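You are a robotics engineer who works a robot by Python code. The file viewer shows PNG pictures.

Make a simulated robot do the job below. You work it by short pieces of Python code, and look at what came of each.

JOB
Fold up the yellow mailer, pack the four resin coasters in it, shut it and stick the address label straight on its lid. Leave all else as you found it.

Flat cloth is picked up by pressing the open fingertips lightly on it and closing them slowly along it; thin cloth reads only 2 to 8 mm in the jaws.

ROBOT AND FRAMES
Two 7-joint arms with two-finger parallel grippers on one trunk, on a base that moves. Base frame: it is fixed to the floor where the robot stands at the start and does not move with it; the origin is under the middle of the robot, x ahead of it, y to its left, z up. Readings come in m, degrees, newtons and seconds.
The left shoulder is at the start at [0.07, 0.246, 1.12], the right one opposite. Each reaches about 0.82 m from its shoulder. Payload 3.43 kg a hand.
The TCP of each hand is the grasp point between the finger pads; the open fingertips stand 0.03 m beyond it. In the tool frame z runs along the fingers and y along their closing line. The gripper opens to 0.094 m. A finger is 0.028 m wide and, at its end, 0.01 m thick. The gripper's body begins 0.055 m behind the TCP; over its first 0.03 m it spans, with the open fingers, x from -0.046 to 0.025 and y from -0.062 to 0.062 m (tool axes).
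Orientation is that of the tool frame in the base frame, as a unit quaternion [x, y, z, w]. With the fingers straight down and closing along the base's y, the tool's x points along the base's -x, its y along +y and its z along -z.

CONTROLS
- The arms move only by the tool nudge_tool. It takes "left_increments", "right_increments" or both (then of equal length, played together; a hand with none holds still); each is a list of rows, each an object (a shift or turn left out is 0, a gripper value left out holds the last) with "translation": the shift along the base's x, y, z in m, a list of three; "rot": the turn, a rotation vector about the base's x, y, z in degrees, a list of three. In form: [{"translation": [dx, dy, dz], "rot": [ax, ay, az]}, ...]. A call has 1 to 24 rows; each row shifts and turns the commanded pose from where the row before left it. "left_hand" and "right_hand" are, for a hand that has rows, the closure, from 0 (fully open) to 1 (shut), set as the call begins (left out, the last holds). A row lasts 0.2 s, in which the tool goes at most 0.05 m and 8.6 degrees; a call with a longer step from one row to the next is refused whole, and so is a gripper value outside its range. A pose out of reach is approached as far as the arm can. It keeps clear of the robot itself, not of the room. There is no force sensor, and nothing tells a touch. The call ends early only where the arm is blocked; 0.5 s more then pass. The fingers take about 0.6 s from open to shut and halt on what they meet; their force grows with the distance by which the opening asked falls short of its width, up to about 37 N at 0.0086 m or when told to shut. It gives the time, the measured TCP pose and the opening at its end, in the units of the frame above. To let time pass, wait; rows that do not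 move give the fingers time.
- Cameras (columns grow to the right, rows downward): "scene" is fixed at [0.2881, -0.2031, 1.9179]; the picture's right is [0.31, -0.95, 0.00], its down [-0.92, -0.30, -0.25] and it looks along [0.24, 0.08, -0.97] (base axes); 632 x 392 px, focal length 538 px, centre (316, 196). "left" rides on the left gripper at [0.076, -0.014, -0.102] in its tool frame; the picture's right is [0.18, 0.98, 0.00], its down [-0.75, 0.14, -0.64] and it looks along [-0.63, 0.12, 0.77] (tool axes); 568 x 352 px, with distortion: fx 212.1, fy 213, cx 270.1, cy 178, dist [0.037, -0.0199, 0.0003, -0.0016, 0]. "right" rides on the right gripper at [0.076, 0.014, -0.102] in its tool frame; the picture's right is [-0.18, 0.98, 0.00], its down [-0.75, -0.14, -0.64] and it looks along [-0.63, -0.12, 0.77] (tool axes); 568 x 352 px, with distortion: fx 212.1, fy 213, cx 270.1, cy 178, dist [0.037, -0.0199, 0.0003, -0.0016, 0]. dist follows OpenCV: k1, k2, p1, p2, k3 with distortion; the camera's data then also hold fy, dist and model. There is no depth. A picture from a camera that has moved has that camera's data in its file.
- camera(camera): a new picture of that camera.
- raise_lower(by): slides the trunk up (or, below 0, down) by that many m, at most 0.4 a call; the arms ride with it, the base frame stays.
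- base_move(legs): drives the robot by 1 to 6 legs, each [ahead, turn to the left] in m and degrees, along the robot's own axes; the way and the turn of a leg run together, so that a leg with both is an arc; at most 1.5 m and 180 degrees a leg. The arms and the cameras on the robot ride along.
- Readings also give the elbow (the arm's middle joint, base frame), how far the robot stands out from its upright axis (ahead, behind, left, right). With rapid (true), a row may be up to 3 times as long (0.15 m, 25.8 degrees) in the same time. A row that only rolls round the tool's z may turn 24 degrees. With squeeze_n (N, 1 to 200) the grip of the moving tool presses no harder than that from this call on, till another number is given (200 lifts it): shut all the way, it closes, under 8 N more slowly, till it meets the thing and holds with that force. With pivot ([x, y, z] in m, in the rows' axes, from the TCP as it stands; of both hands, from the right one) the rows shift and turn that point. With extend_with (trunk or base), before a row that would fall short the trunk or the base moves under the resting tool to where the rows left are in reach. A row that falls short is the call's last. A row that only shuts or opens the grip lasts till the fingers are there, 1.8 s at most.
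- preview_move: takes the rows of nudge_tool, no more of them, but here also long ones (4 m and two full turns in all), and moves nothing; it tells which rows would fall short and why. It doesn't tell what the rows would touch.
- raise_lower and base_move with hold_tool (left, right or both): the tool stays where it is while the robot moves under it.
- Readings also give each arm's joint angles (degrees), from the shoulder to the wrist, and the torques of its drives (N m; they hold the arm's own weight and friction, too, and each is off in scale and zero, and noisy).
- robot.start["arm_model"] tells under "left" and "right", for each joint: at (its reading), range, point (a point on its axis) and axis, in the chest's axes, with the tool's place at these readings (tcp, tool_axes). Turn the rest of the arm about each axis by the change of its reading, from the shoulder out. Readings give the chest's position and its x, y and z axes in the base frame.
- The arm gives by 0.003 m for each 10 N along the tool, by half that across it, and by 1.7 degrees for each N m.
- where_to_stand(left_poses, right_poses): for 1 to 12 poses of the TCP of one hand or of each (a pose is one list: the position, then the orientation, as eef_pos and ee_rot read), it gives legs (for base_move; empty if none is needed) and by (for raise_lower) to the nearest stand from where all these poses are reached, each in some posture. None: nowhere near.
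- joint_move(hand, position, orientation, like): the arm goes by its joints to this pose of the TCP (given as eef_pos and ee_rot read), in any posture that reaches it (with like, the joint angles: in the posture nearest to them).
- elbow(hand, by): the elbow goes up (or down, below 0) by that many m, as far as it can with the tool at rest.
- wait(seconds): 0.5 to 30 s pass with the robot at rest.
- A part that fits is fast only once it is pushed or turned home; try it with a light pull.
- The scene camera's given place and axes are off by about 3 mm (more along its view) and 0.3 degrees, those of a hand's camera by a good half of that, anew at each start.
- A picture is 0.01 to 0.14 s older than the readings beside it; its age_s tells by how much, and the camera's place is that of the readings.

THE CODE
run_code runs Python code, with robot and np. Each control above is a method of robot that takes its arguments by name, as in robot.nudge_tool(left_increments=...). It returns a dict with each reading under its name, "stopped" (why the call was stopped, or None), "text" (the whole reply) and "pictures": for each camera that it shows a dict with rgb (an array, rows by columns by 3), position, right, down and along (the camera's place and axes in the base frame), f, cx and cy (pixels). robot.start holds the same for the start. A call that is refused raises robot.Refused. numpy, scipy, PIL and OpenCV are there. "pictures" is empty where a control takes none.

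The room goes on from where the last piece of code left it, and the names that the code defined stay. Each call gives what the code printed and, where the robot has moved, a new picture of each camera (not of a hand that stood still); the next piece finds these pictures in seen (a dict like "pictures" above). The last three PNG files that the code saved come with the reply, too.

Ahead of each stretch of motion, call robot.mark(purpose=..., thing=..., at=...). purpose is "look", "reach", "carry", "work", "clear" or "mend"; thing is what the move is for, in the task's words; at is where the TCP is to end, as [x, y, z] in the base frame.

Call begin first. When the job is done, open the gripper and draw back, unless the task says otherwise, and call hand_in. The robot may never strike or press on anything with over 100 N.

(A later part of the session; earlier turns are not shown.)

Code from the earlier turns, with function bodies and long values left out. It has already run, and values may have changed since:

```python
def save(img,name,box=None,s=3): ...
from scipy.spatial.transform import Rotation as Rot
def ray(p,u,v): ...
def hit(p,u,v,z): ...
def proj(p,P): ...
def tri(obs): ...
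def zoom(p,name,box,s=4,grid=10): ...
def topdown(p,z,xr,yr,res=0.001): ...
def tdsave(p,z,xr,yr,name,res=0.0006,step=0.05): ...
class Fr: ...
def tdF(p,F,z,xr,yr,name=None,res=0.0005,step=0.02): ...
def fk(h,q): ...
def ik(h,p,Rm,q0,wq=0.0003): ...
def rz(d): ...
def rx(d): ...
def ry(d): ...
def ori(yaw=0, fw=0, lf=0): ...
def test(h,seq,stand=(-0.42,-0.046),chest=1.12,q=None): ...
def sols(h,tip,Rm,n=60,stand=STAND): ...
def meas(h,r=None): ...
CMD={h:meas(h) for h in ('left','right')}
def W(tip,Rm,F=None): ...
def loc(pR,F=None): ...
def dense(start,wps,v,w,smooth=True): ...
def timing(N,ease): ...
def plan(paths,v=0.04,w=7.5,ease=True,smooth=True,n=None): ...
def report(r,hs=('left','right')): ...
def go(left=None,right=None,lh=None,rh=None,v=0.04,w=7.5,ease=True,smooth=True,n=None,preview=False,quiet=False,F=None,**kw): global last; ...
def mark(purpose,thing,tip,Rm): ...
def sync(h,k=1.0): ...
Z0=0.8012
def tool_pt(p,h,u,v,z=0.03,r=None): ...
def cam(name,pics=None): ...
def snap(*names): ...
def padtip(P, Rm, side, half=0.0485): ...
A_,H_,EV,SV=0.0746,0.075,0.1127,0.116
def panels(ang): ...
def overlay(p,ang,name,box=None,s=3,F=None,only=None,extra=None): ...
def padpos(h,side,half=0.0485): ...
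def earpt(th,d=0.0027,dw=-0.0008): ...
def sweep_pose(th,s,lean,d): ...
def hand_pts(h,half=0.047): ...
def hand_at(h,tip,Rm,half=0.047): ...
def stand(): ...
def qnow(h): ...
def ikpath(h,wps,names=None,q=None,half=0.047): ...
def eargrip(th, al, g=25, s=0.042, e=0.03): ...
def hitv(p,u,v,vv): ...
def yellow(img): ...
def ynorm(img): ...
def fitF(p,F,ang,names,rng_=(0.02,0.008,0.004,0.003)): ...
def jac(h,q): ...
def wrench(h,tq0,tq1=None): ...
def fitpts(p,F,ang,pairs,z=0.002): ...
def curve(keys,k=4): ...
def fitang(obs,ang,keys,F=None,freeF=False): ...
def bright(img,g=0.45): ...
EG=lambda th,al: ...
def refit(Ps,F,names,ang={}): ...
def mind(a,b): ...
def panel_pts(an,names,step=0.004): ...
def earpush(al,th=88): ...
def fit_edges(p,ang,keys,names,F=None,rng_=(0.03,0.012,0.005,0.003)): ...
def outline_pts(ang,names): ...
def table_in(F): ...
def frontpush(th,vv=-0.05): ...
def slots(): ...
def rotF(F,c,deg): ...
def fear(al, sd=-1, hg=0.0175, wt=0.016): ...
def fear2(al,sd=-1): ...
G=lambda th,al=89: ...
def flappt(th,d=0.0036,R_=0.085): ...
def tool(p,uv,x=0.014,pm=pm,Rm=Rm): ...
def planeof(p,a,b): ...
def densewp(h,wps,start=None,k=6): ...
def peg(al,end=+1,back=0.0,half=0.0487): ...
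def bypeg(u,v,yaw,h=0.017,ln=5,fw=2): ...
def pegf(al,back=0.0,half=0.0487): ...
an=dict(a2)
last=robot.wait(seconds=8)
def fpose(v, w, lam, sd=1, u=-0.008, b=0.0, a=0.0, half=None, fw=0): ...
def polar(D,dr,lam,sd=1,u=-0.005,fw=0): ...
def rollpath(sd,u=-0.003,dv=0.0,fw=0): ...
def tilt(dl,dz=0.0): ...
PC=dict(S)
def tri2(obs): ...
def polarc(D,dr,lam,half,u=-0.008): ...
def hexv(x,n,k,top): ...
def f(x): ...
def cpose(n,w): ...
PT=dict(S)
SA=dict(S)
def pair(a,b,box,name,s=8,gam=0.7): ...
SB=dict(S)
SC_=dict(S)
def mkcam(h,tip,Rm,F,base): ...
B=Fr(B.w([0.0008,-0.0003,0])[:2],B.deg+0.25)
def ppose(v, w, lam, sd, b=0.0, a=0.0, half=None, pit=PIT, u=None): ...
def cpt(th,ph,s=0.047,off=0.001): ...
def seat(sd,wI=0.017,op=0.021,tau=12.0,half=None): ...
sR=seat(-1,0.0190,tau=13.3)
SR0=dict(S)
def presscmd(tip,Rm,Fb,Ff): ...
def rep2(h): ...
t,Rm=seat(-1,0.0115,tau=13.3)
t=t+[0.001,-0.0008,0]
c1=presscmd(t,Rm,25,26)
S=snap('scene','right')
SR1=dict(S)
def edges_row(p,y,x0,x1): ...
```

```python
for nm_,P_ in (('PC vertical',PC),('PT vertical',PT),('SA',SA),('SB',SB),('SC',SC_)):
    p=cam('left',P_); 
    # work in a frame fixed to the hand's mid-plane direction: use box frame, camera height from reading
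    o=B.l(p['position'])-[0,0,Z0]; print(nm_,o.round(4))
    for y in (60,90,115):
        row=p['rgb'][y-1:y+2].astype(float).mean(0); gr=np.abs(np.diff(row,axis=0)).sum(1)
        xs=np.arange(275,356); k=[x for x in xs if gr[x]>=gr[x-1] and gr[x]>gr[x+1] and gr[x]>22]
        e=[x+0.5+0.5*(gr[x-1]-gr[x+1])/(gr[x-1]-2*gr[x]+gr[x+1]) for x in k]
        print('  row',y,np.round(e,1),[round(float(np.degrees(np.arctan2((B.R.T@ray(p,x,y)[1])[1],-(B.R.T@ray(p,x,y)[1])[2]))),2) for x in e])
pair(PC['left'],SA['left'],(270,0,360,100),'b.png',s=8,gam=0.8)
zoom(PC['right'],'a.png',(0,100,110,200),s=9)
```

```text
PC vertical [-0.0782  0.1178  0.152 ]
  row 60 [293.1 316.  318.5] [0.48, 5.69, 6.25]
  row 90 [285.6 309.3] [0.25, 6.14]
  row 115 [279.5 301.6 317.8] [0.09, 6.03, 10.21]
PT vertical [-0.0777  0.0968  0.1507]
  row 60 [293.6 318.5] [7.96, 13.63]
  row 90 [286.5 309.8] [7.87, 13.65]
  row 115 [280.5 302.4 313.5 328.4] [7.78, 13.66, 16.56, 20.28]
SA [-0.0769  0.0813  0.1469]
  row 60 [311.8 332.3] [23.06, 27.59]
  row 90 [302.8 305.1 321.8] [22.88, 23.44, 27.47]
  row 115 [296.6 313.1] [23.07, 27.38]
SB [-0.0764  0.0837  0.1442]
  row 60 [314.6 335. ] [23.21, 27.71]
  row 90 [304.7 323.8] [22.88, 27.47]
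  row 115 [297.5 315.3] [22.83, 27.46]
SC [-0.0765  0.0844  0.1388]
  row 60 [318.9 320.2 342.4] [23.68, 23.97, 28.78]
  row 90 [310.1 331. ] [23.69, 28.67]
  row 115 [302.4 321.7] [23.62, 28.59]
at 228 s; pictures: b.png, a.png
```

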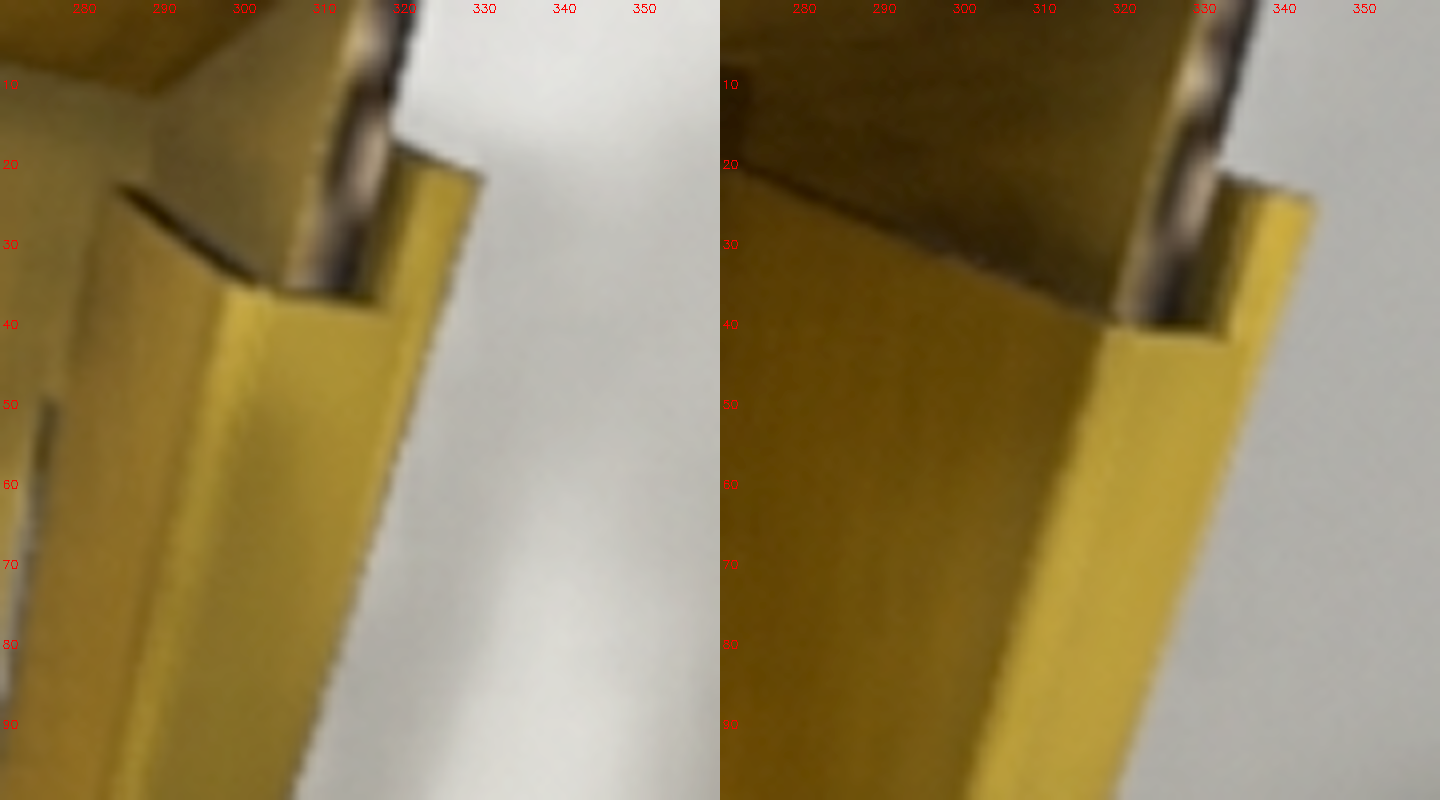

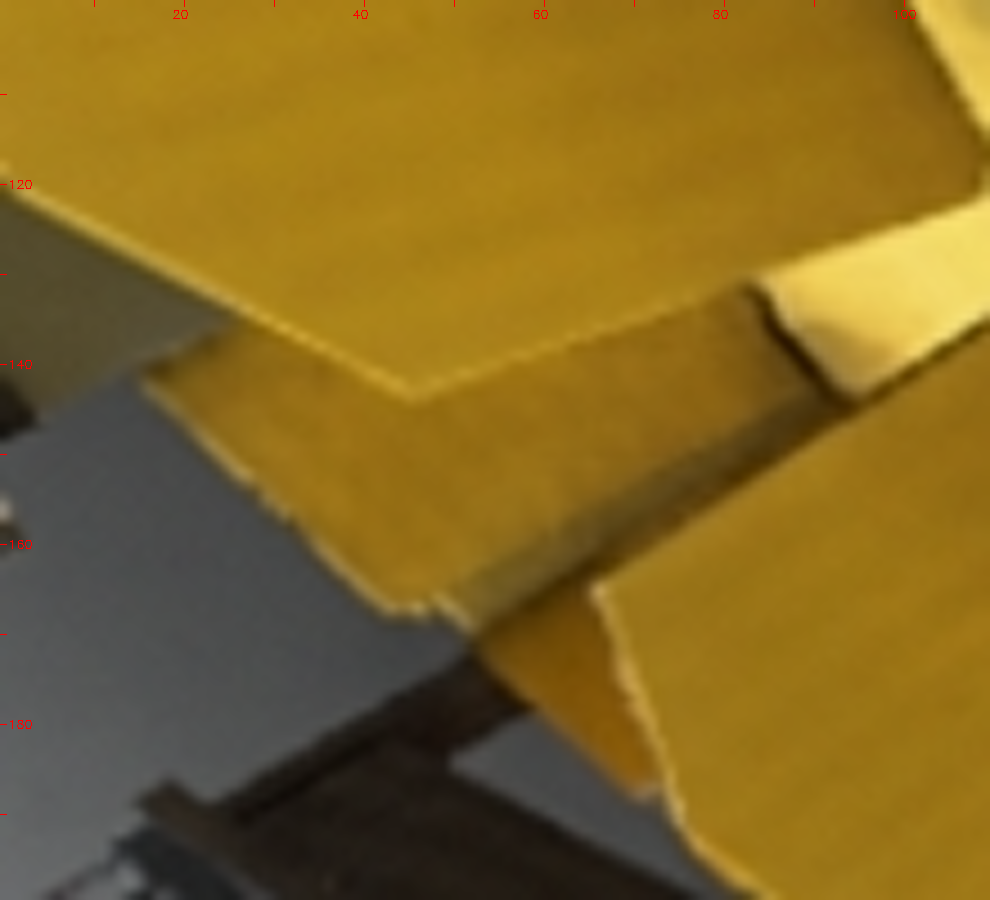

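```python
def width(p,rows,xs,z=0.078):
    o=B.l(p['position'])-[0,0,Z0]
    for y in rows:
        row=p['rgb'][y-1:y+2].astype(float).mean(0); gr=np.abs(np.diff(row,axis=0)).sum(1)
        k=[x for x in range(*xs) if gr[x]>=gr[x-1] and gr[x]>gr[x+1] and gr[x]>35]
        e=[x+0.5+0.5*(gr[x-1]-gr[x+1])/(gr[x-1]-2*gr[x]+gr[x+1]) for x in k]; vv=[]
        for x in e:
            d=B.R.T@ray(p,x,y)[1]; vv.append(round(float((o+d*(z-o[2])/d[2])[1]*1000),1))
        print('  row',y,np.round(e,1),vv)
r=go(right=[c1],rh=1.0,n=4,squeeze_n=8); rep2('right')
S=snap('scene','right'); SR2=dict(S); width(cam('right',S),(90,110),(248,284))
pair(SR1['right'],S['right'],(220,40,310,200),'b.png',s=6,gam=0.8)
```

```text
right tip [  44.  -119.5   20.1] meas-cmd [-3.4  2.2 12.3] rot [1.9 1.7 0.8] open 0.0239 q [ 92.  22.  69. 116.  23. 102.  63.] tq [3.7, 1.19, -2.48, -2.11, 0.31, 0.15, 0.15]
force [ 2.  0. 50.] moment [1.09 1.01 0.47] block edge [ -39.2 -108.5   76.5]
  row 90 [256.2 275.4] [-109.1, -117.2]
  row 110 [259.3 278.1] [-109.0, -117.1]
at 229 s; pictures: scene, b.png
```

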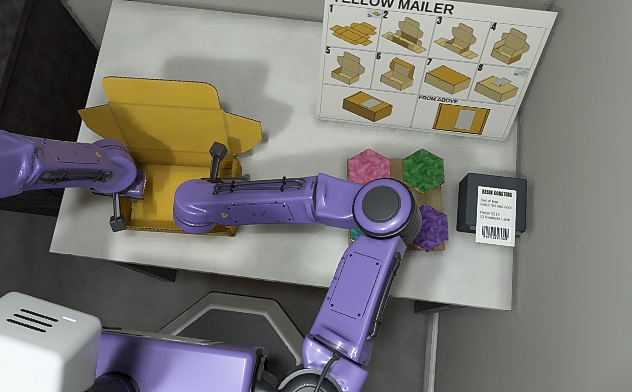

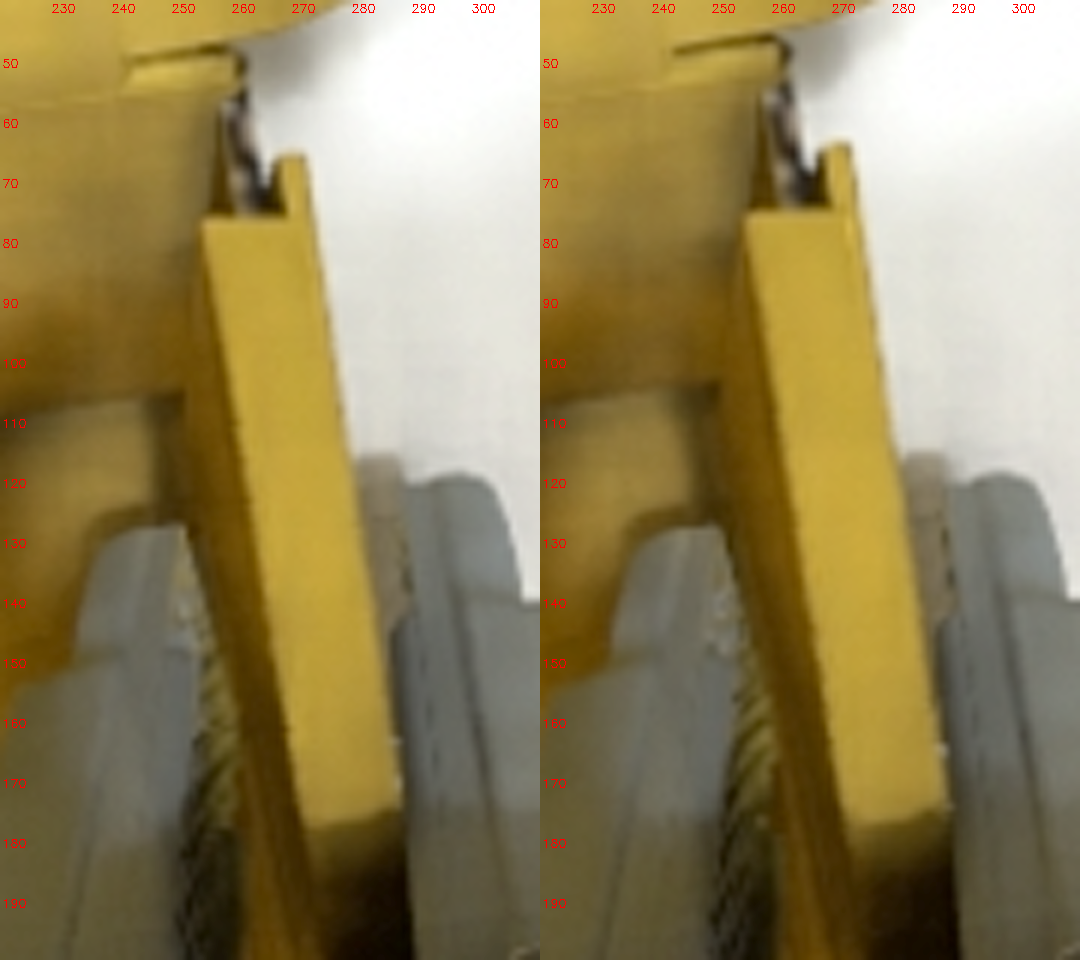

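```python
r=go(right=[c1],rh=1.0,n=4,squeeze_n=22); rep2('right')
S=snap('scene','right'); SR3=dict(S); width(cam('right',S),(90,110),(248,284))
pair(SR2['right'],S['right'],(220,40,310,200),'b.png',s=6,gam=0.8)
```

```text
right tip [  43.9 -119.5   19.9] meas-cmd [-3.4  2.2 12. ] rot [2.  1.8 0.6] open 0.0229 q [ 92.  22.  69. 116.  23. 102.  64.] tq [4.05, 1.41, -1.99, -1.96, 0.37, 0.21, -0.17]
force [ 2.  0. 49.] moment [1.2  1.07 0.34] block edge [ -39.2 -108.4   76.4]
  row 90 [254.6 274.6] [-108.8, -117.1]
  row 110 [258.3 277.3] [-108.9, -117.0]
at 230 s; pictures: scene, b.png
```

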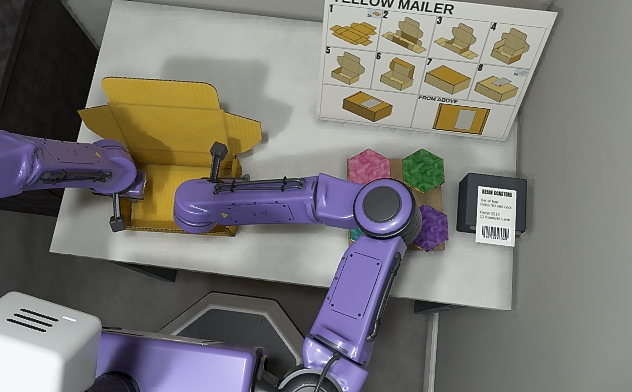

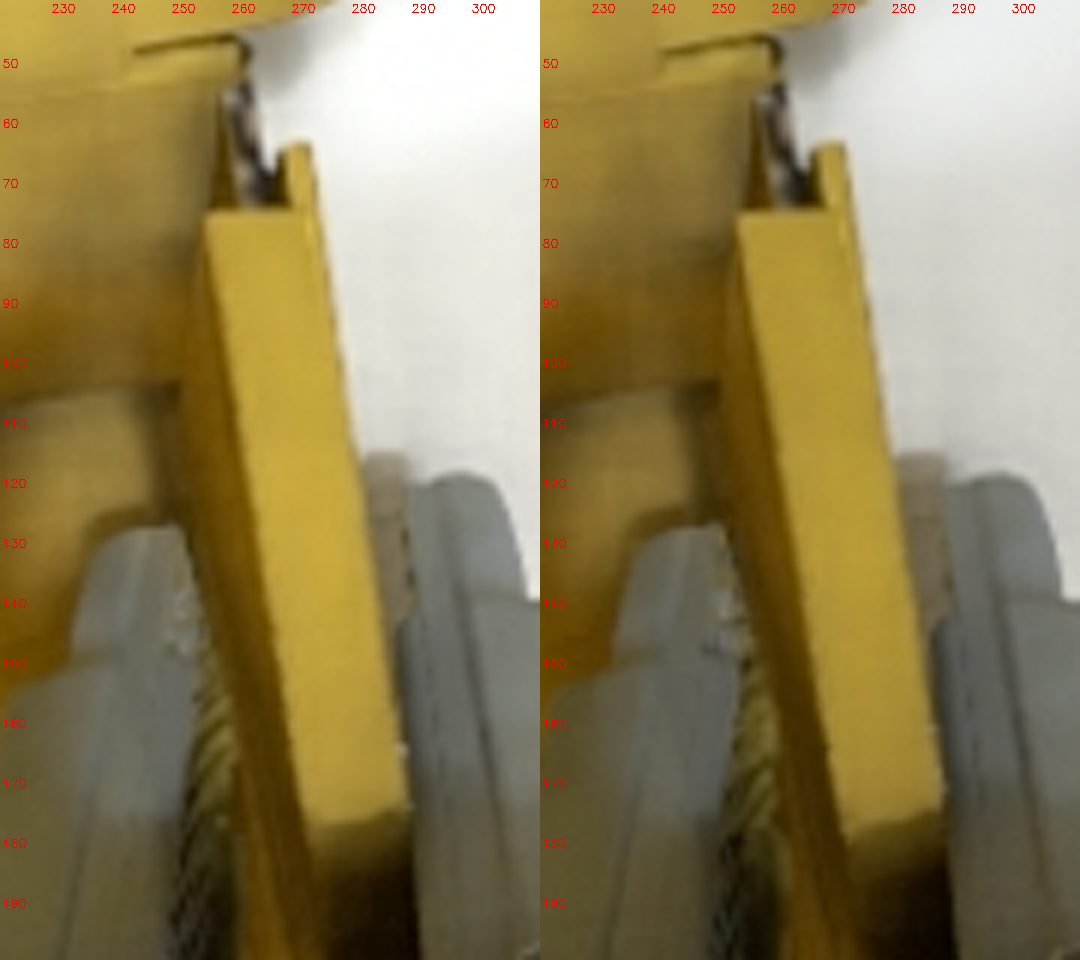

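```python
c2=presscmd(t,seat(-1,0.0115,tau=13.3)[1],41,26) if False else None
t_,Rm_=seat(-1,0.0115,tau=13.3); t_=t_+[0.001,-0.0008,0]
c2=presscmd(t_,Rm_,42,26)
r=go(right=[c2],rh=1.0,n=5,squeeze_n=14); rep2('right')
S=snap('scene','right'); SR4=dict(S); width(cam('right',S),(90,110),(248,284))
pair(SR3['right'],S['right'],(220,40,310,200),'b.png',s=6,gam=0.8)
```

```text
right tip [  44.4 -119.4   19.7] meas-cmd [-4.8  2.9 15.8] rot [2.1 3.2 0.9] open 0.0235 q [ 92.  22.  69. 116.  23. 102.  64.] tq [1.59, 0.32, -5.88, -1.51, 0.13, 0.02, 0.31]
force [ 4.  2. 65.] moment [1.24 1.9  0.53] block edge [ -39.2 -108.5   75.4]
  row 90 [254.9 274.8] [-107.5, -115.8]
  row 110 [258.6 277.9] [-107.7, -115.9]
at 231 s; pictures: scene, b.png
```

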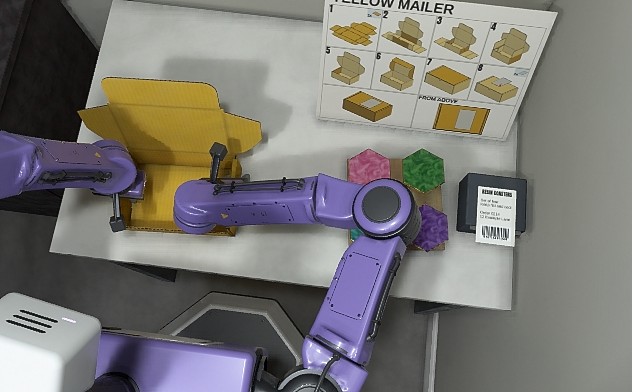

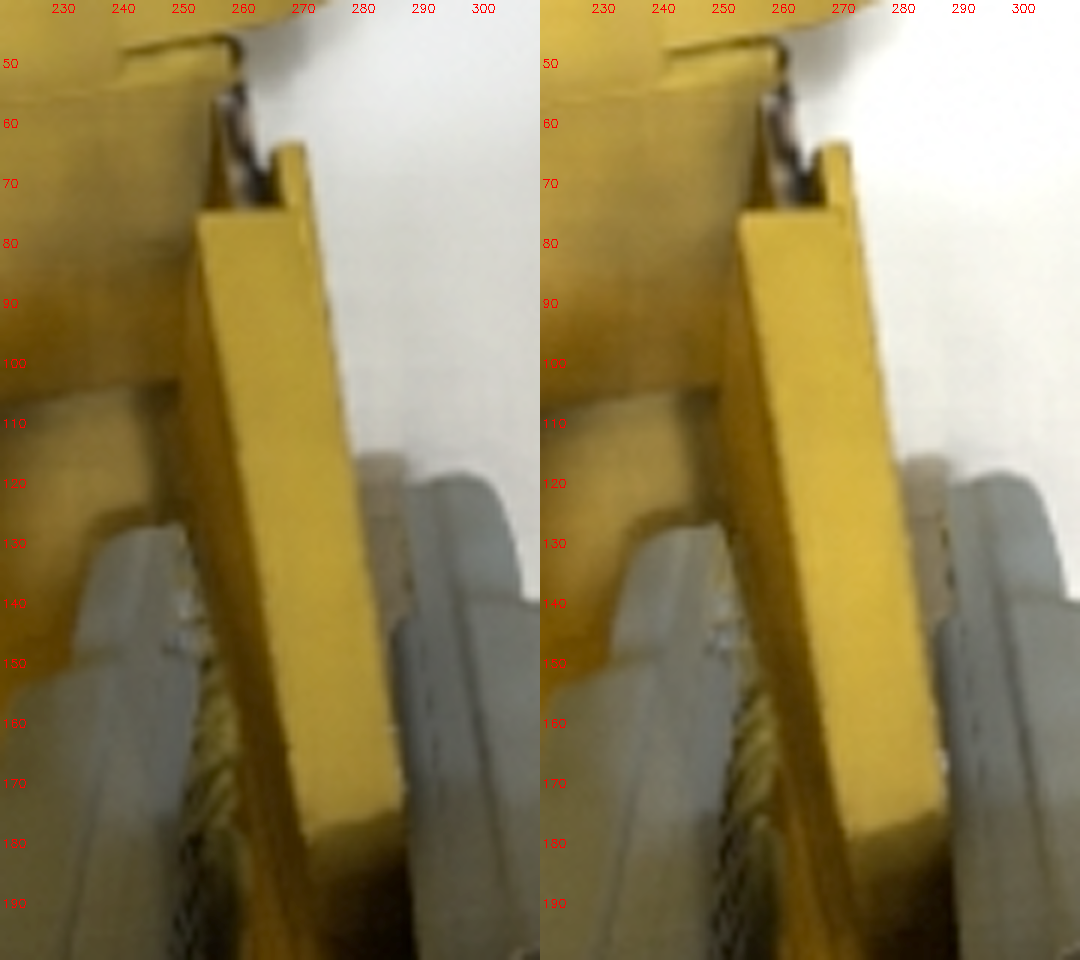

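```python
t3,R3=seat(-1,0.0150,tau=12); t3=t3+[0.001,-0.0008,0]
mark('mend','check the right wall is latched',t3,R3)
r=go(right=[(t3-[0,0,0.004],R3)],n=5,quiet=True)
r=go(right=[(t3+[0,0,0.002],R3)],rh=1-0.038/0.094,n=3,squeeze_n=200); rep2('right')
S=snap('scene','right'); SR5=dict(S); width(cam('right',S),(90,110),(248,290))
pair(SR4['right'],S['right'],(220,40,320,200),'b.png',s=6,gam=0.8)
```

```text
right tip [  43.4 -120.8   25.4] meas-cmd [ 0.4 -0.4 -0.3] rot [ 0.3  0.1 -0.2] open 0.0377 q [ 93.  22.  70. 116.  25. 103.  62.] tq [13.68, -0.23, 8.45, 0.25, -0.37, 0.09, 0.04]
force [ 2. -3. -0.] moment [ 0.15  0.04 -0.1 ] block edge [ -38.3 -108.5   83.6]
  row 90 [252.6 271.5] [-110.7, -119.1]
  row 110 [256.3 274.3] [-110.7, -118.9]
at 233 s; pictures: scene, right, b.png
```

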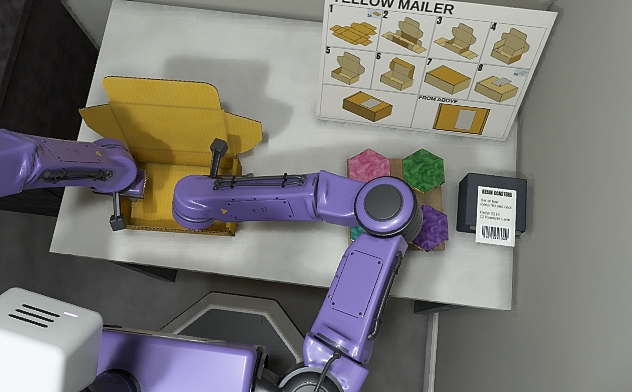

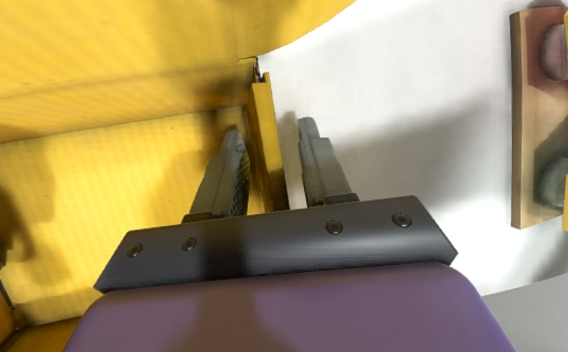

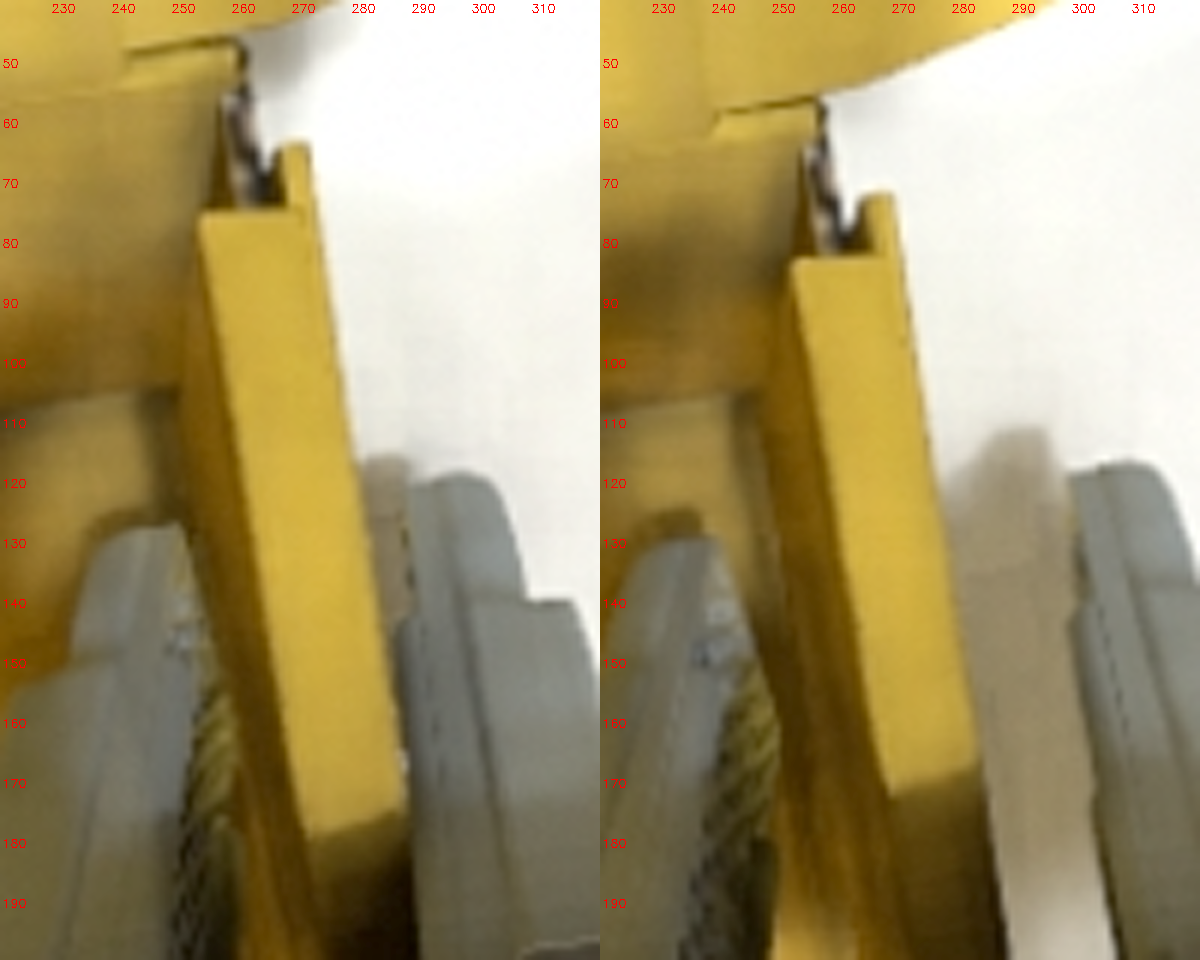

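```python
an.update(sideR=90,inR=180,back=83.2,lid=-7)
sL=seat(1,0.0190,tau=13.3); sL=(sL[0]+[0.001,0,0],sL[1])
mid=((-0.018,0.1197,0.019),rx(13)@ry(13)@ori(0))
ikpath('left',[mid,sL],half=0.011)
obs=panel_pts(an,['lid','tuck','dustL','back','front'])
Hh=hand_at('left',*sL,0.011); print(round(mind(obs,Hh)*1000),'max past lid plane',max((q[0]-(0.0835+0.246*(q[2]-0.075))) for q in Hh if q[2]>0.08), 'to right',round(mind(hand_at('right',*loc(CMD['right']),0.012),Hh)*1000))
go(left=[mid,sL],preview=True)
mark('mend','hold the yellow mailer by its right wall',t3,R3)
r=go(right=[(t3-[0,0,0.001],R3)],rh=1.0,n=4,squeeze_n=18,quiet=True)
mark('mend','press the left inner wall out against the ears',*sL)
r=go(left=[mid,sL],lh=1-0.030/0.094,v=0.012,w=5,squeeze_n=200,quiet=True)
r=go(left=[sL],lh=1.0,n=4,squeeze_n=15); rep2('left')
S=snap('scene','left'); SL0=dict(S)
zoom(S['scene'],'a.png',(70,60,290,260),s=5); width(cam('left',S),(90,110),(280,350))
```

```text
0 [138.   0.  17. 116. -15. -51.  57.] err 0.0 elbow [-0.11  0.17  0.52] wrist [0.031 0.071 0.228] low [-0.004  0.1    0.011]
1 [133.   4.  18. 109.  -3. -69.  57.] err 0.0 elbow [-0.09  0.19  0.5 ] wrist [0.059 0.074 0.219] low [-0.029  0.1    0.017]
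3 max past lid plane 0.00721597133977922 to right 68
5 rows; every row is in reach
left tip [-41.1 118.5  28. ] meas-cmd [-0.1 -0.9 -0. ] rot [-1.1 -0.4  0.3] open 0.0217 q [133.   4.  18. 110.  -3. -68.  56.] tq [12.15, 0.43, -1.31, -0.77, -1.21, -2.88, 0.12]
force [-2. -2.  1.] moment [-0.65 -0.22  0.18] block edge [ 40.4 106.4  86.5]
  row 90 [290.7 304.4] [109.2, 115.8]
  row 110 [286.8 300.4] [109.0, 115.7]
at 239 s; pictures: scene, right, left, a.png
```

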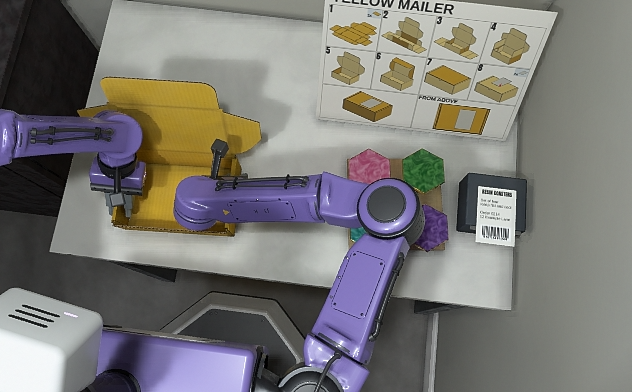

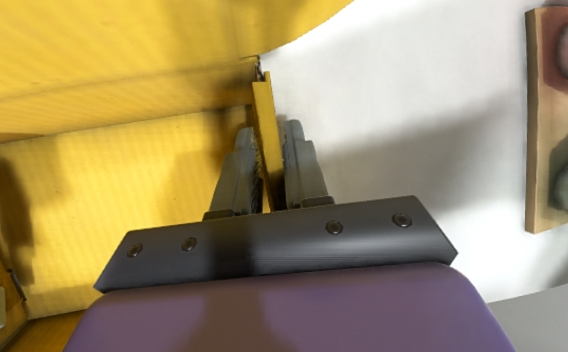

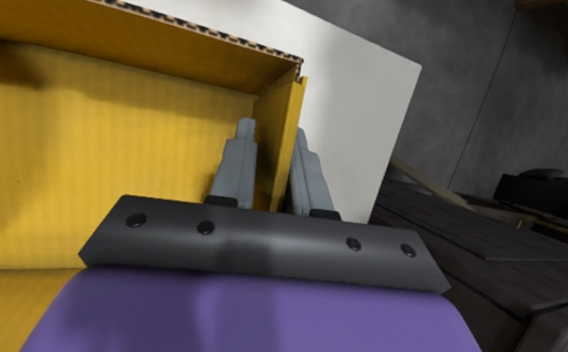

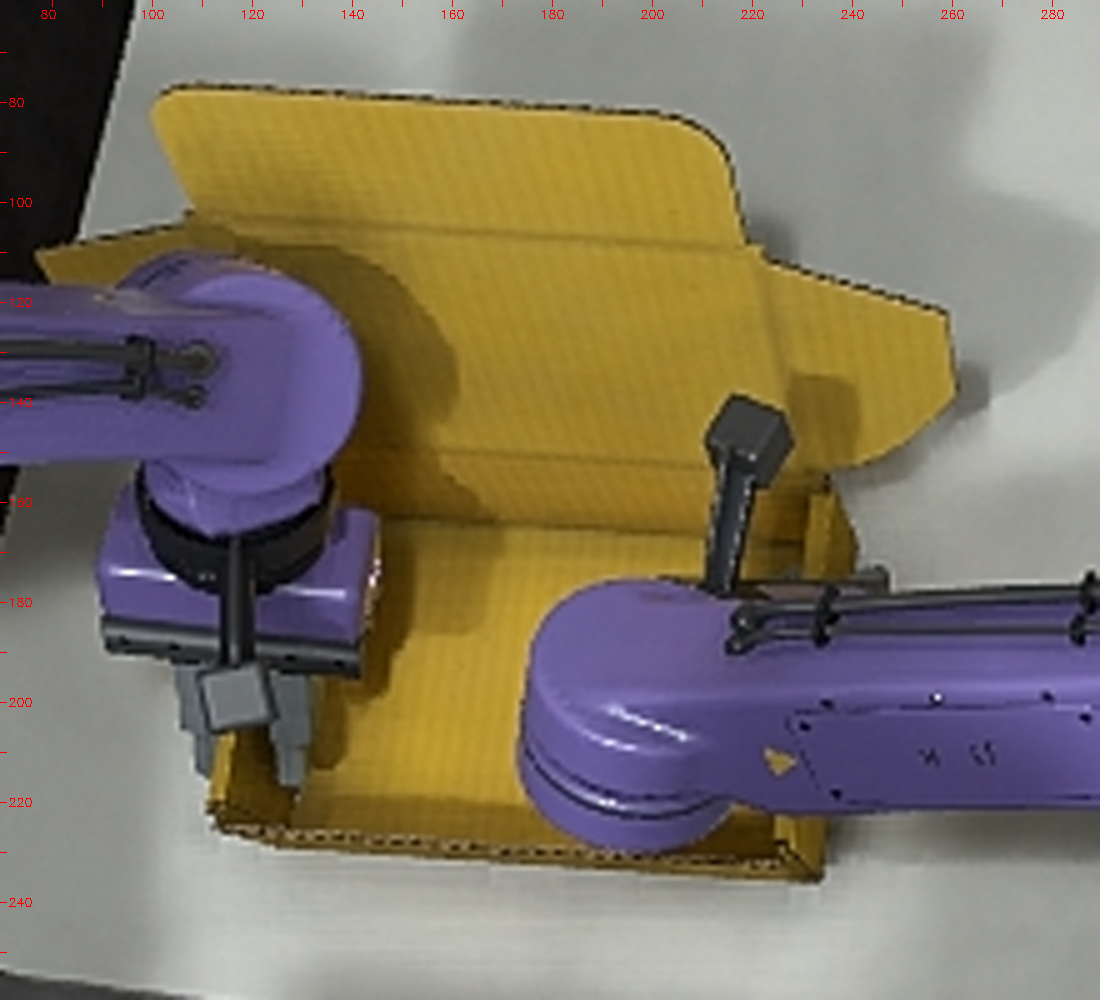

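```python
t_,Rm_=seat(1,0.0110,tau=13.3); t_=t_+[0.001,0.0008,0]
cL=presscmd(t_,Rm_,36,22)
mark('mend','press the top of the left wall down',t_,Rm_)
r=go(left=[cL],lh=1.0,n=9,squeeze_n=11); rep2('left')
S1_=snap('left'); width(cam('left',S1_),(90,110),(280,350))
r=go(left=[cL],lh=1.0,n=3,squeeze_n=22); rep2('left')
S=snap('scene','left'); SL1=dict(S); width(cam('left',S),(90,110),(280,350))
pair(SL0['left'],S['left'],(230,50,330,200),'b.png',s=6,gam=0.8)
```

```text
left tip [-44.  119.9  18.1] meas-cmd [ 2.2 -2.1 12.3] rot [-1.4 -3.1  0. ] open 0.0243 q [131.   5.  18. 108.  -4. -69.  56.] tq [-0.6, -1.63, -2.43, 3.33, -0.83, 0.24, -0.04]
force [-13.  -2.  54.] moment [-0.82 -1.84  0.01] block edge [ 38.8 107.1  74.6]
  row 90 [293.1 311.1] [108.3, 116.5]
  row 110 [289.9 307.5] [108.4, 116.6]
left tip [-43.9 119.8  17.8] meas-cmd [ 2.3 -2.1 11.9] rot [-1.6 -3.3 -0.2] open 0.0238 q [131.   5.  18. 108.  -4. -69.  56.] tq [-0.19, -1.26, -2.11, 3.05, -0.78, -0.1, 0.08]
force [-13.  -2.  52.] moment [-0.93 -1.94 -0.11] block edge [ 38.7 107.   74.5]
  row 90 [292.8 310.8] [108.3, 116.3]
  row 110 [289.4 307.3] [108.2, 116.3]
at 241 s; pictures: scene, left, b.png
```

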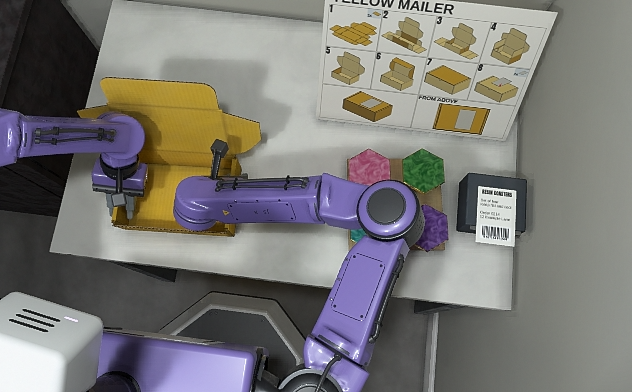

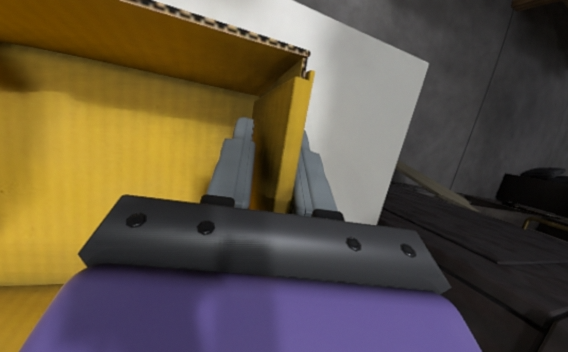

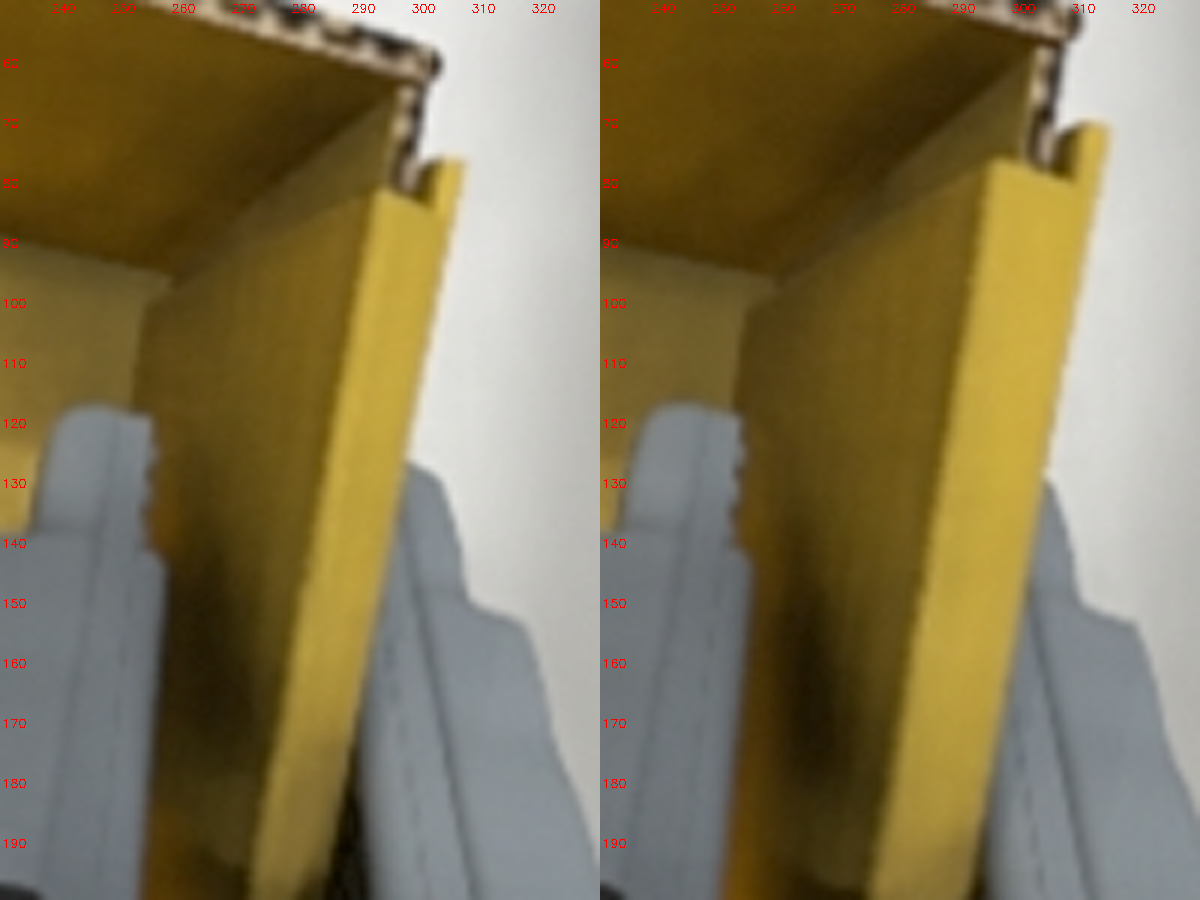

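```python
t4,R4_=seat(1,0.0150,tau=12); t4=t4+[0.0,0.0008,0]
mark('mend','check the left wall is latched',t4,R4_)
r=go(left=[(t4-[0,0,0.005],R4_)],n=5,quiet=True)
r=go(left=[(t4+[0,0,0.002],R4_)],lh=1-0.040/0.094,n=3,squeeze_n=200); rep2('left')
S=snap('scene','left','right'); SL2=dict(S); width(cam('left',S),(90,110),(280,350))
pair(SL1['left'],S['left'],(220,50,330,200),'b.png',s=6,gam=0.8); zoom(S['scene'],'a.png',(70,60,290,260),s=5)
```

```text
left tip [-43.6 121.7  26.7] meas-cmd [-1.6  1.3  1. ] rot [ 0.2  0.1 -0.1] open 0.0399 q [133.   5.  18. 110.  -4. -68.  56.] tq [12.54, 0.32, 3.18, -3.51, 0.03, -0.66, -0.06]
force [-10.   7.   6.] moment [ 0.15  0.07 -0.08] block edge [ 38.4 108.9  84.5]
  row 90 [280.3 293.7 297.2] [108.5, 114.7, 116.4]
  row 110 [293.5] [116.3]
at 245 s; pictures: scene, left, b.png, a.png
```

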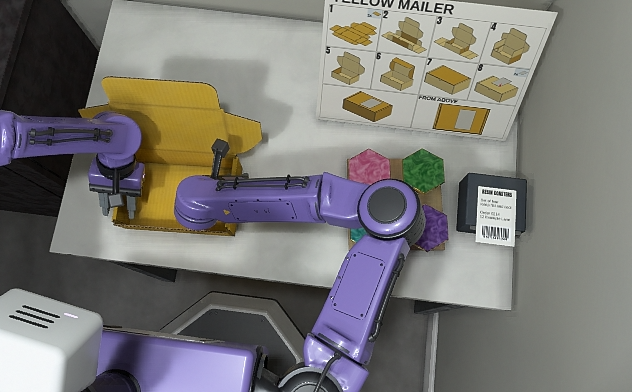

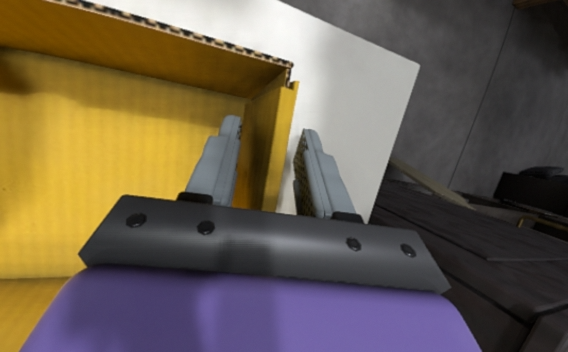

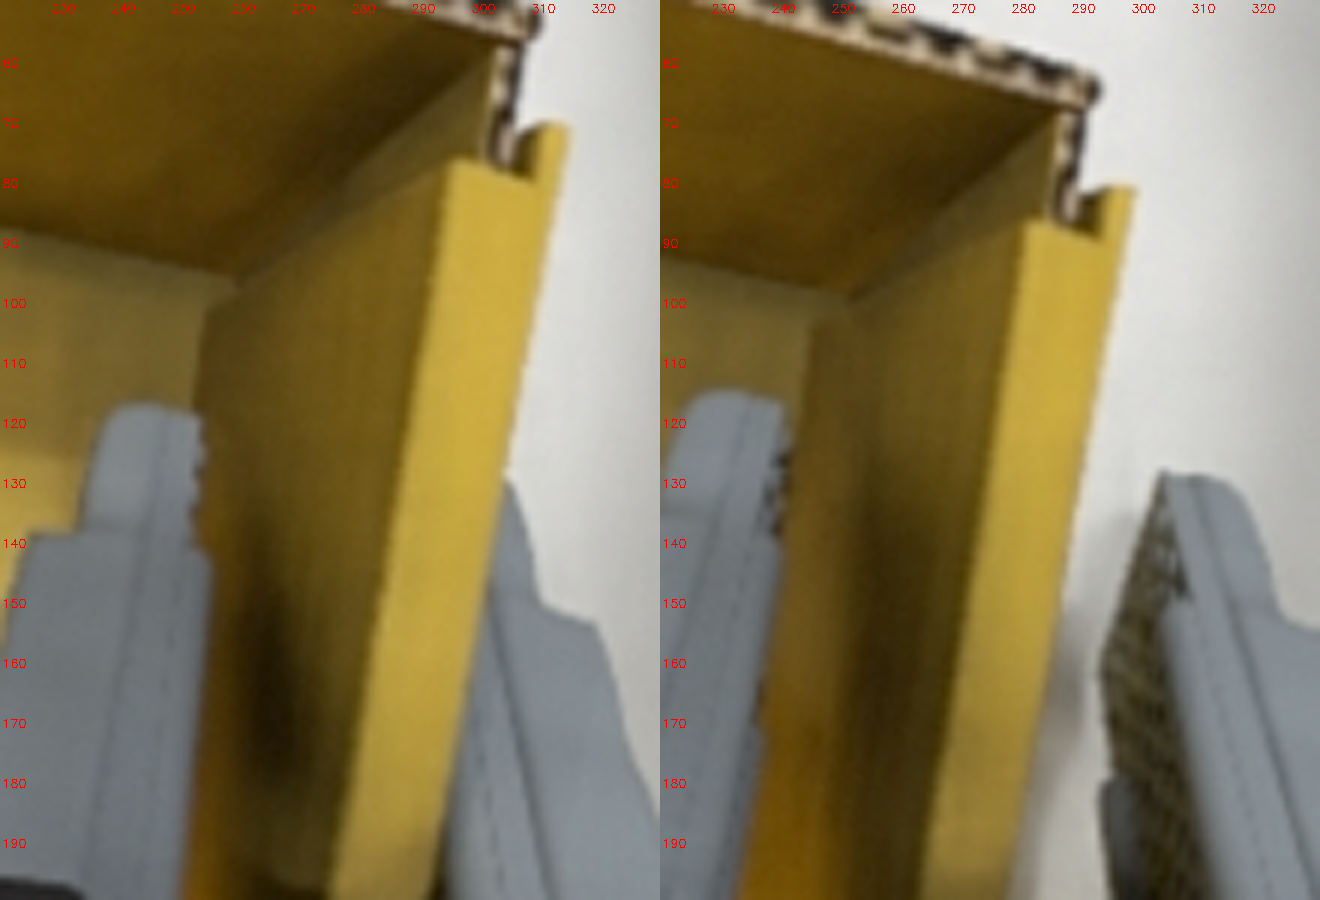

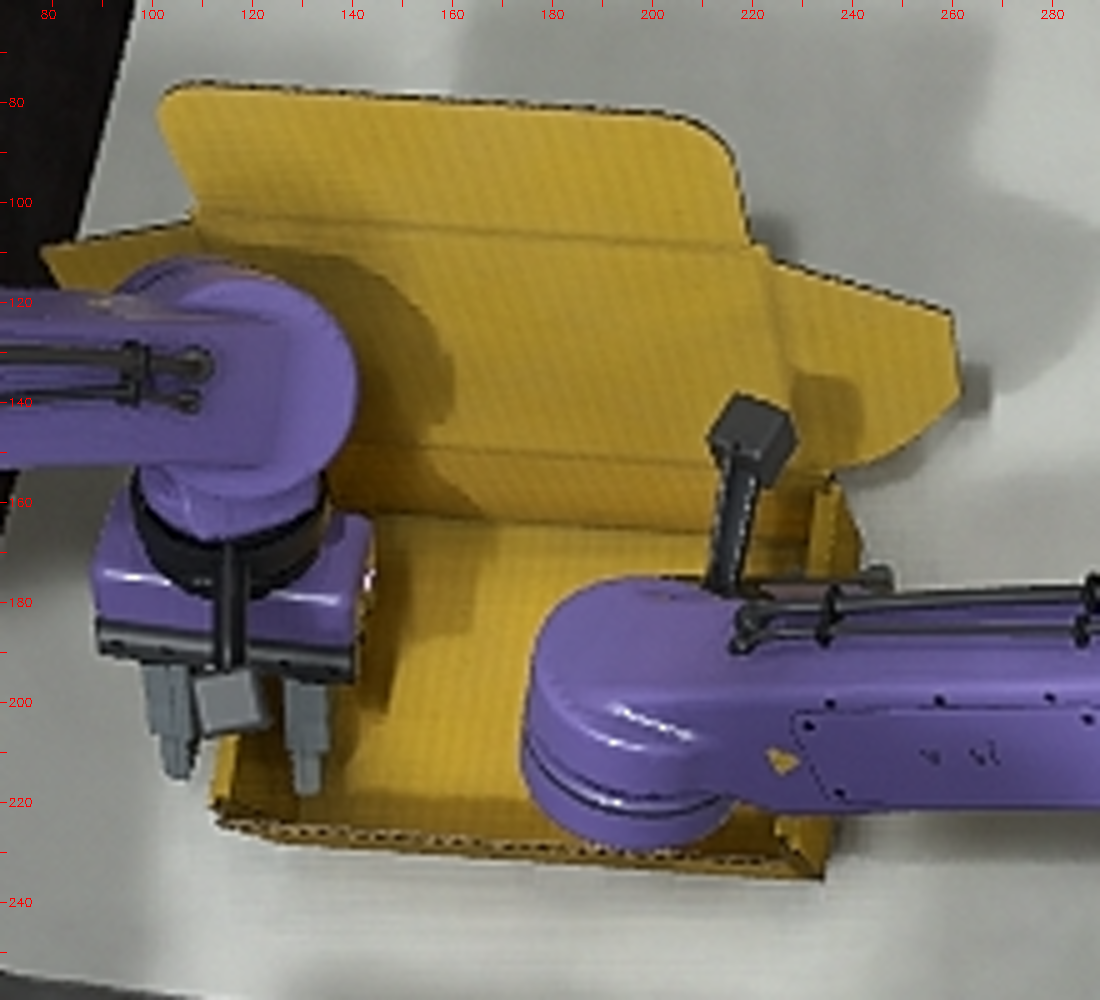

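```python
LV=0.1052; LL=0.146
def lidfr(beta,thb=83.2):
    H=np.array([A_+H_*np.cos(np.radians(thb)),0,0.001+H_*np.sin(np.radians(thb))]); b=np.radians(beta)
    return H,np.array([-np.cos(b),0,np.sin(b)]),np.array([-np.sin(b),0,-np.cos(b)])
def dgrip(sd,beta,al,thb=83.2,gt=8,rho=0.081,e=0.047,back=0.0):
    H,d,m=lidfr(beta,thb); a=np.radians(al); f=np.cos(a)*np.array([0,sd,0])+np.sin(a)*m; g=np.radians(gt)
    z=-(np.cos(g)*d+np.sin(g)*f); x=(np.cos(g)*f-np.sin(g)*d)*(1 if sd>0 else -1)
    return H+rho*d+np.array([0,sd*LV,0])+e*f-back*z,np.array([x,np.cross(z,x),z]).T
def ikpath2(h,wps,dx=0,dz=0,q=None,names=None):
    global last
    sv=last; l2=dict(last); Rc=np.array(last['chest axes']); l2['chest position']=list(np.array(last['chest position'])+dx*Rc[0]+[0,0,dz]); last=l2
    try: return ikpath(h,wps,names,q,0.01)
    finally: last=sv
seq=[(100,0,0.06),(100,0,0),(95,25,0),(90,50,0),(86,75,0),(82,94,0),(70,94,0),(62,94,0),(54,93,0),(54,93,0.05)]
for dx,dz in ((-0.12,0.0),):
    print('dx',dx,'dz',dz)
    ikpath2('left',[((-0.03,0.14,0.11),ori(0,10,0)),((0.03,0.18,0.2),ori(-45,8,5))]+[dgrip(1,b,a,back=k) for b,a,k in seq],dx,dz)
    q=ikpath2('right',[cpose(n,0.041) for n in ('teal','purple','pink','green')]+[((0.003,0,0.003),ori(150)),((0.03,-0.08,0.15),ori(200)),((0.08,-0.15,0.22),ori(250,8,-6))],dx,dz)
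    ikpath2('right',[dgrip(-1,b,a,back=k) for b,a,k in seq],dx,dz,q)
```

```text
dx -0.12 dz 0.0
0 [141.  16.  18.  98.  -6. -70.  45.] err 0.0 elbow [-0.24  0.26  0.52] wrist [0.008 0.14  0.327] low [-0.016  0.15   0.108]
1 [139.  29.  29.  82.  -6. -93.   6.] err 0.0 elbow [-0.24  0.32  0.5 ] wrist [0.061 0.199 0.417] low [0.054 0.184 0.196]
2 [ 119.   20.   43.   46.    2. -114.  -35.] err 0.0 elbow [-0.18  0.27  0.43] wrist [0.146 0.191 0.428] low [0.127 0.174 0.208]
3 [ 117.   23.   42.   56.   -6. -101.  -39.] err 0.0 elbow [-0.18  0.28  0.42] wrist [0.135 0.183 0.37 ] low [0.117 0.166 0.15 ]
4 [131.  27.  33.  78. -14. -80. -17.] err 0.0 elbow [-0.22  0.3   0.47] wrist [0.077 0.176 0.376] low [0.083 0.169 0.155]
5 [143.  22.  23.  94. -18. -62.   5.] err 0.0 elbow [-0.25  0.29  0.52] wrist [0.024 0.155 0.374] low [0.043 0.152 0.155]
6 [150.  11.  16. 102. -15. -48.  27.] err 0.0 elbow [-0.27  0.24  0.55] wrist [-0.012  0.125  0.368] low [0.014 0.102 0.15 ]
7 [153.   1.  13. 107. -10. -39.  43.] err 0.0 elbow [-0.29  0.19  0.56] wrist [-0.035  0.1    0.361] low [0.011 0.121 0.145]
8 [159.  -9.  10. 120. -15. -14.  42.] err 0.0 elbow [-0.32  0.14  0.57] wrist [-0.091  0.1    0.33 ] low [-0.002  0.121  0.129]
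9 [161. -19.   9. 127. -15.   4.  41.] err 0.0 elbow [-0.33  0.1   0.57] wrist [-0.125  0.1    0.303] low [-0.008  0.121  0.116]
10 [160. -23.  11. 133.   2.  21.  18.] err 0.0 elbow [-0.33  0.08  0.56] wrist [-0.155  0.101  0.272] low [-0.013  0.122  0.103]
11 [170. -12.  17. 140.  29.  19. -12.] err 0.0 elbow [-0.37  0.13  0.59] wrist [-0.19   0.101  0.308] low [-0.048  0.122  0.139]
0 [ 94.  65.  76. 101.  61.  95.  -0.] err 0.0 elbow [-0.34 -0.55  0.32] wrist [-0.044 -0.399  0.261] low [-0.057 -0.41   0.041]
1 [ 95.  71.  75.  88.  63.  95. -19.] err 0.0 elbow [-0.36 -0.56  0.32] wrist [-0.036 -0.51   0.261] low [-0.049 -0.521  0.041]
2 [ 91.  41.  79.  65.  66.  96. -13.] err 0.0 elbow [-0.24 -0.47  0.32] wrist [ 0.076 -0.39   0.261] low [ 0.063 -0.401  0.041]
3 [ 90.  42.  78.  47.  69.  97. -32.] err 0.0 elbow [-0.25 -0.48  0.31] wrist [ 0.084 -0.502  0.261] low [ 0.07  -0.513  0.041]
4 [ 80.  -1.  87.  63.  52. 100.  60.] err 0.0 elbow [-0.18 -0.28  0.27] wrist [0.003 0.    0.223] low [-0.014 -0.002  0.003]
5 [ 99.  12.  86.  70.  63. 110.  -1.] err 0.0 elbow [-0.19 -0.34  0.36] wrist [ 0.03 -0.08  0.37] low [ 0.02  -0.094  0.15 ]
6 [106.   8.  80.  42.  72. 125. -81.] err 0.0 elbow [-0.19 -0.32  0.39] wrist [ 0.11  -0.173  0.437] low [ 0.094 -0.17   0.216]
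0 [ 102.   -7.   78.   11.   67.  133. -122.] err 0.051 elbow [-0.19 -0.25  0.37] wrist [ 0.146 -0.191  0.428] low [ 0.127 -0.174  0.208]
1 [  97.    3.   84.   31.   68.  122. -106.] err 0.0 elbow [-0.18 -0.29  0.35] wrist [ 0.135 -0.183  0.37 ] low [ 0.117 -0.166  0.15 ]
2 [ 94.  19.  93.  64.  61. 113. -60.] err 0.0 elbow [-0.19 -0.37  0.34] wrist [ 0.077 -0.176  0.376] low [ 0.083 -0.169  0.155]
3 [ 90.  24.  98.  80.  51. 111. -23.] err 0.0 elbow [-0.2  -0.4   0.33] wrist [ 0.024 -0.155  0.374] low [ 0.043 -0.152  0.155]
4 [ 88.  24. 101.  88.  42. 113.   8.] err 0.0 elbow [-0.2  -0.4   0.31] wrist [-0.012 -0.125  0.368] low [ 0.014 -0.102  0.15 ]
5 [ 86.  22. 102.  92.  33. 115.  30.] err 0.0 elbow [-0.2  -0.39  0.3 ] wrist [-0.035 -0.1    0.361] low [ 0.011 -0.121  0.145]
6 [ 82.  27. 100. 106.  22. 110.  41.] err 0.0 elbow [-0.21 -0.41  0.29] wrist [-0.091 -0.1    0.33 ] low [-0.002 -0.121  0.129]
7 [ 80.  29.  97. 113.  13. 108.  48.] err 0.0 elbow [-0.21 -0.42  0.28] wrist [-0.125 -0.1    0.303] low [-0.008 -0.121  0.116]
8 [ 78.  31.  93. 119.   2. 106.  54.] err 0.0 elbow [-0.22 -0.43  0.27] wrist [-0.155 -0.101  0.272] low [-0.013 -0.122  0.103]
9 [ 83.  32.  94. 126.   4. 114.  53.] err 0.0 elbow [-0.22 -0.43  0.29] wrist [-0.19  -0.101  0.308] low [-0.048 -0.122  0.139]
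at 245 s; pictures: none, as the robot has not moved
```

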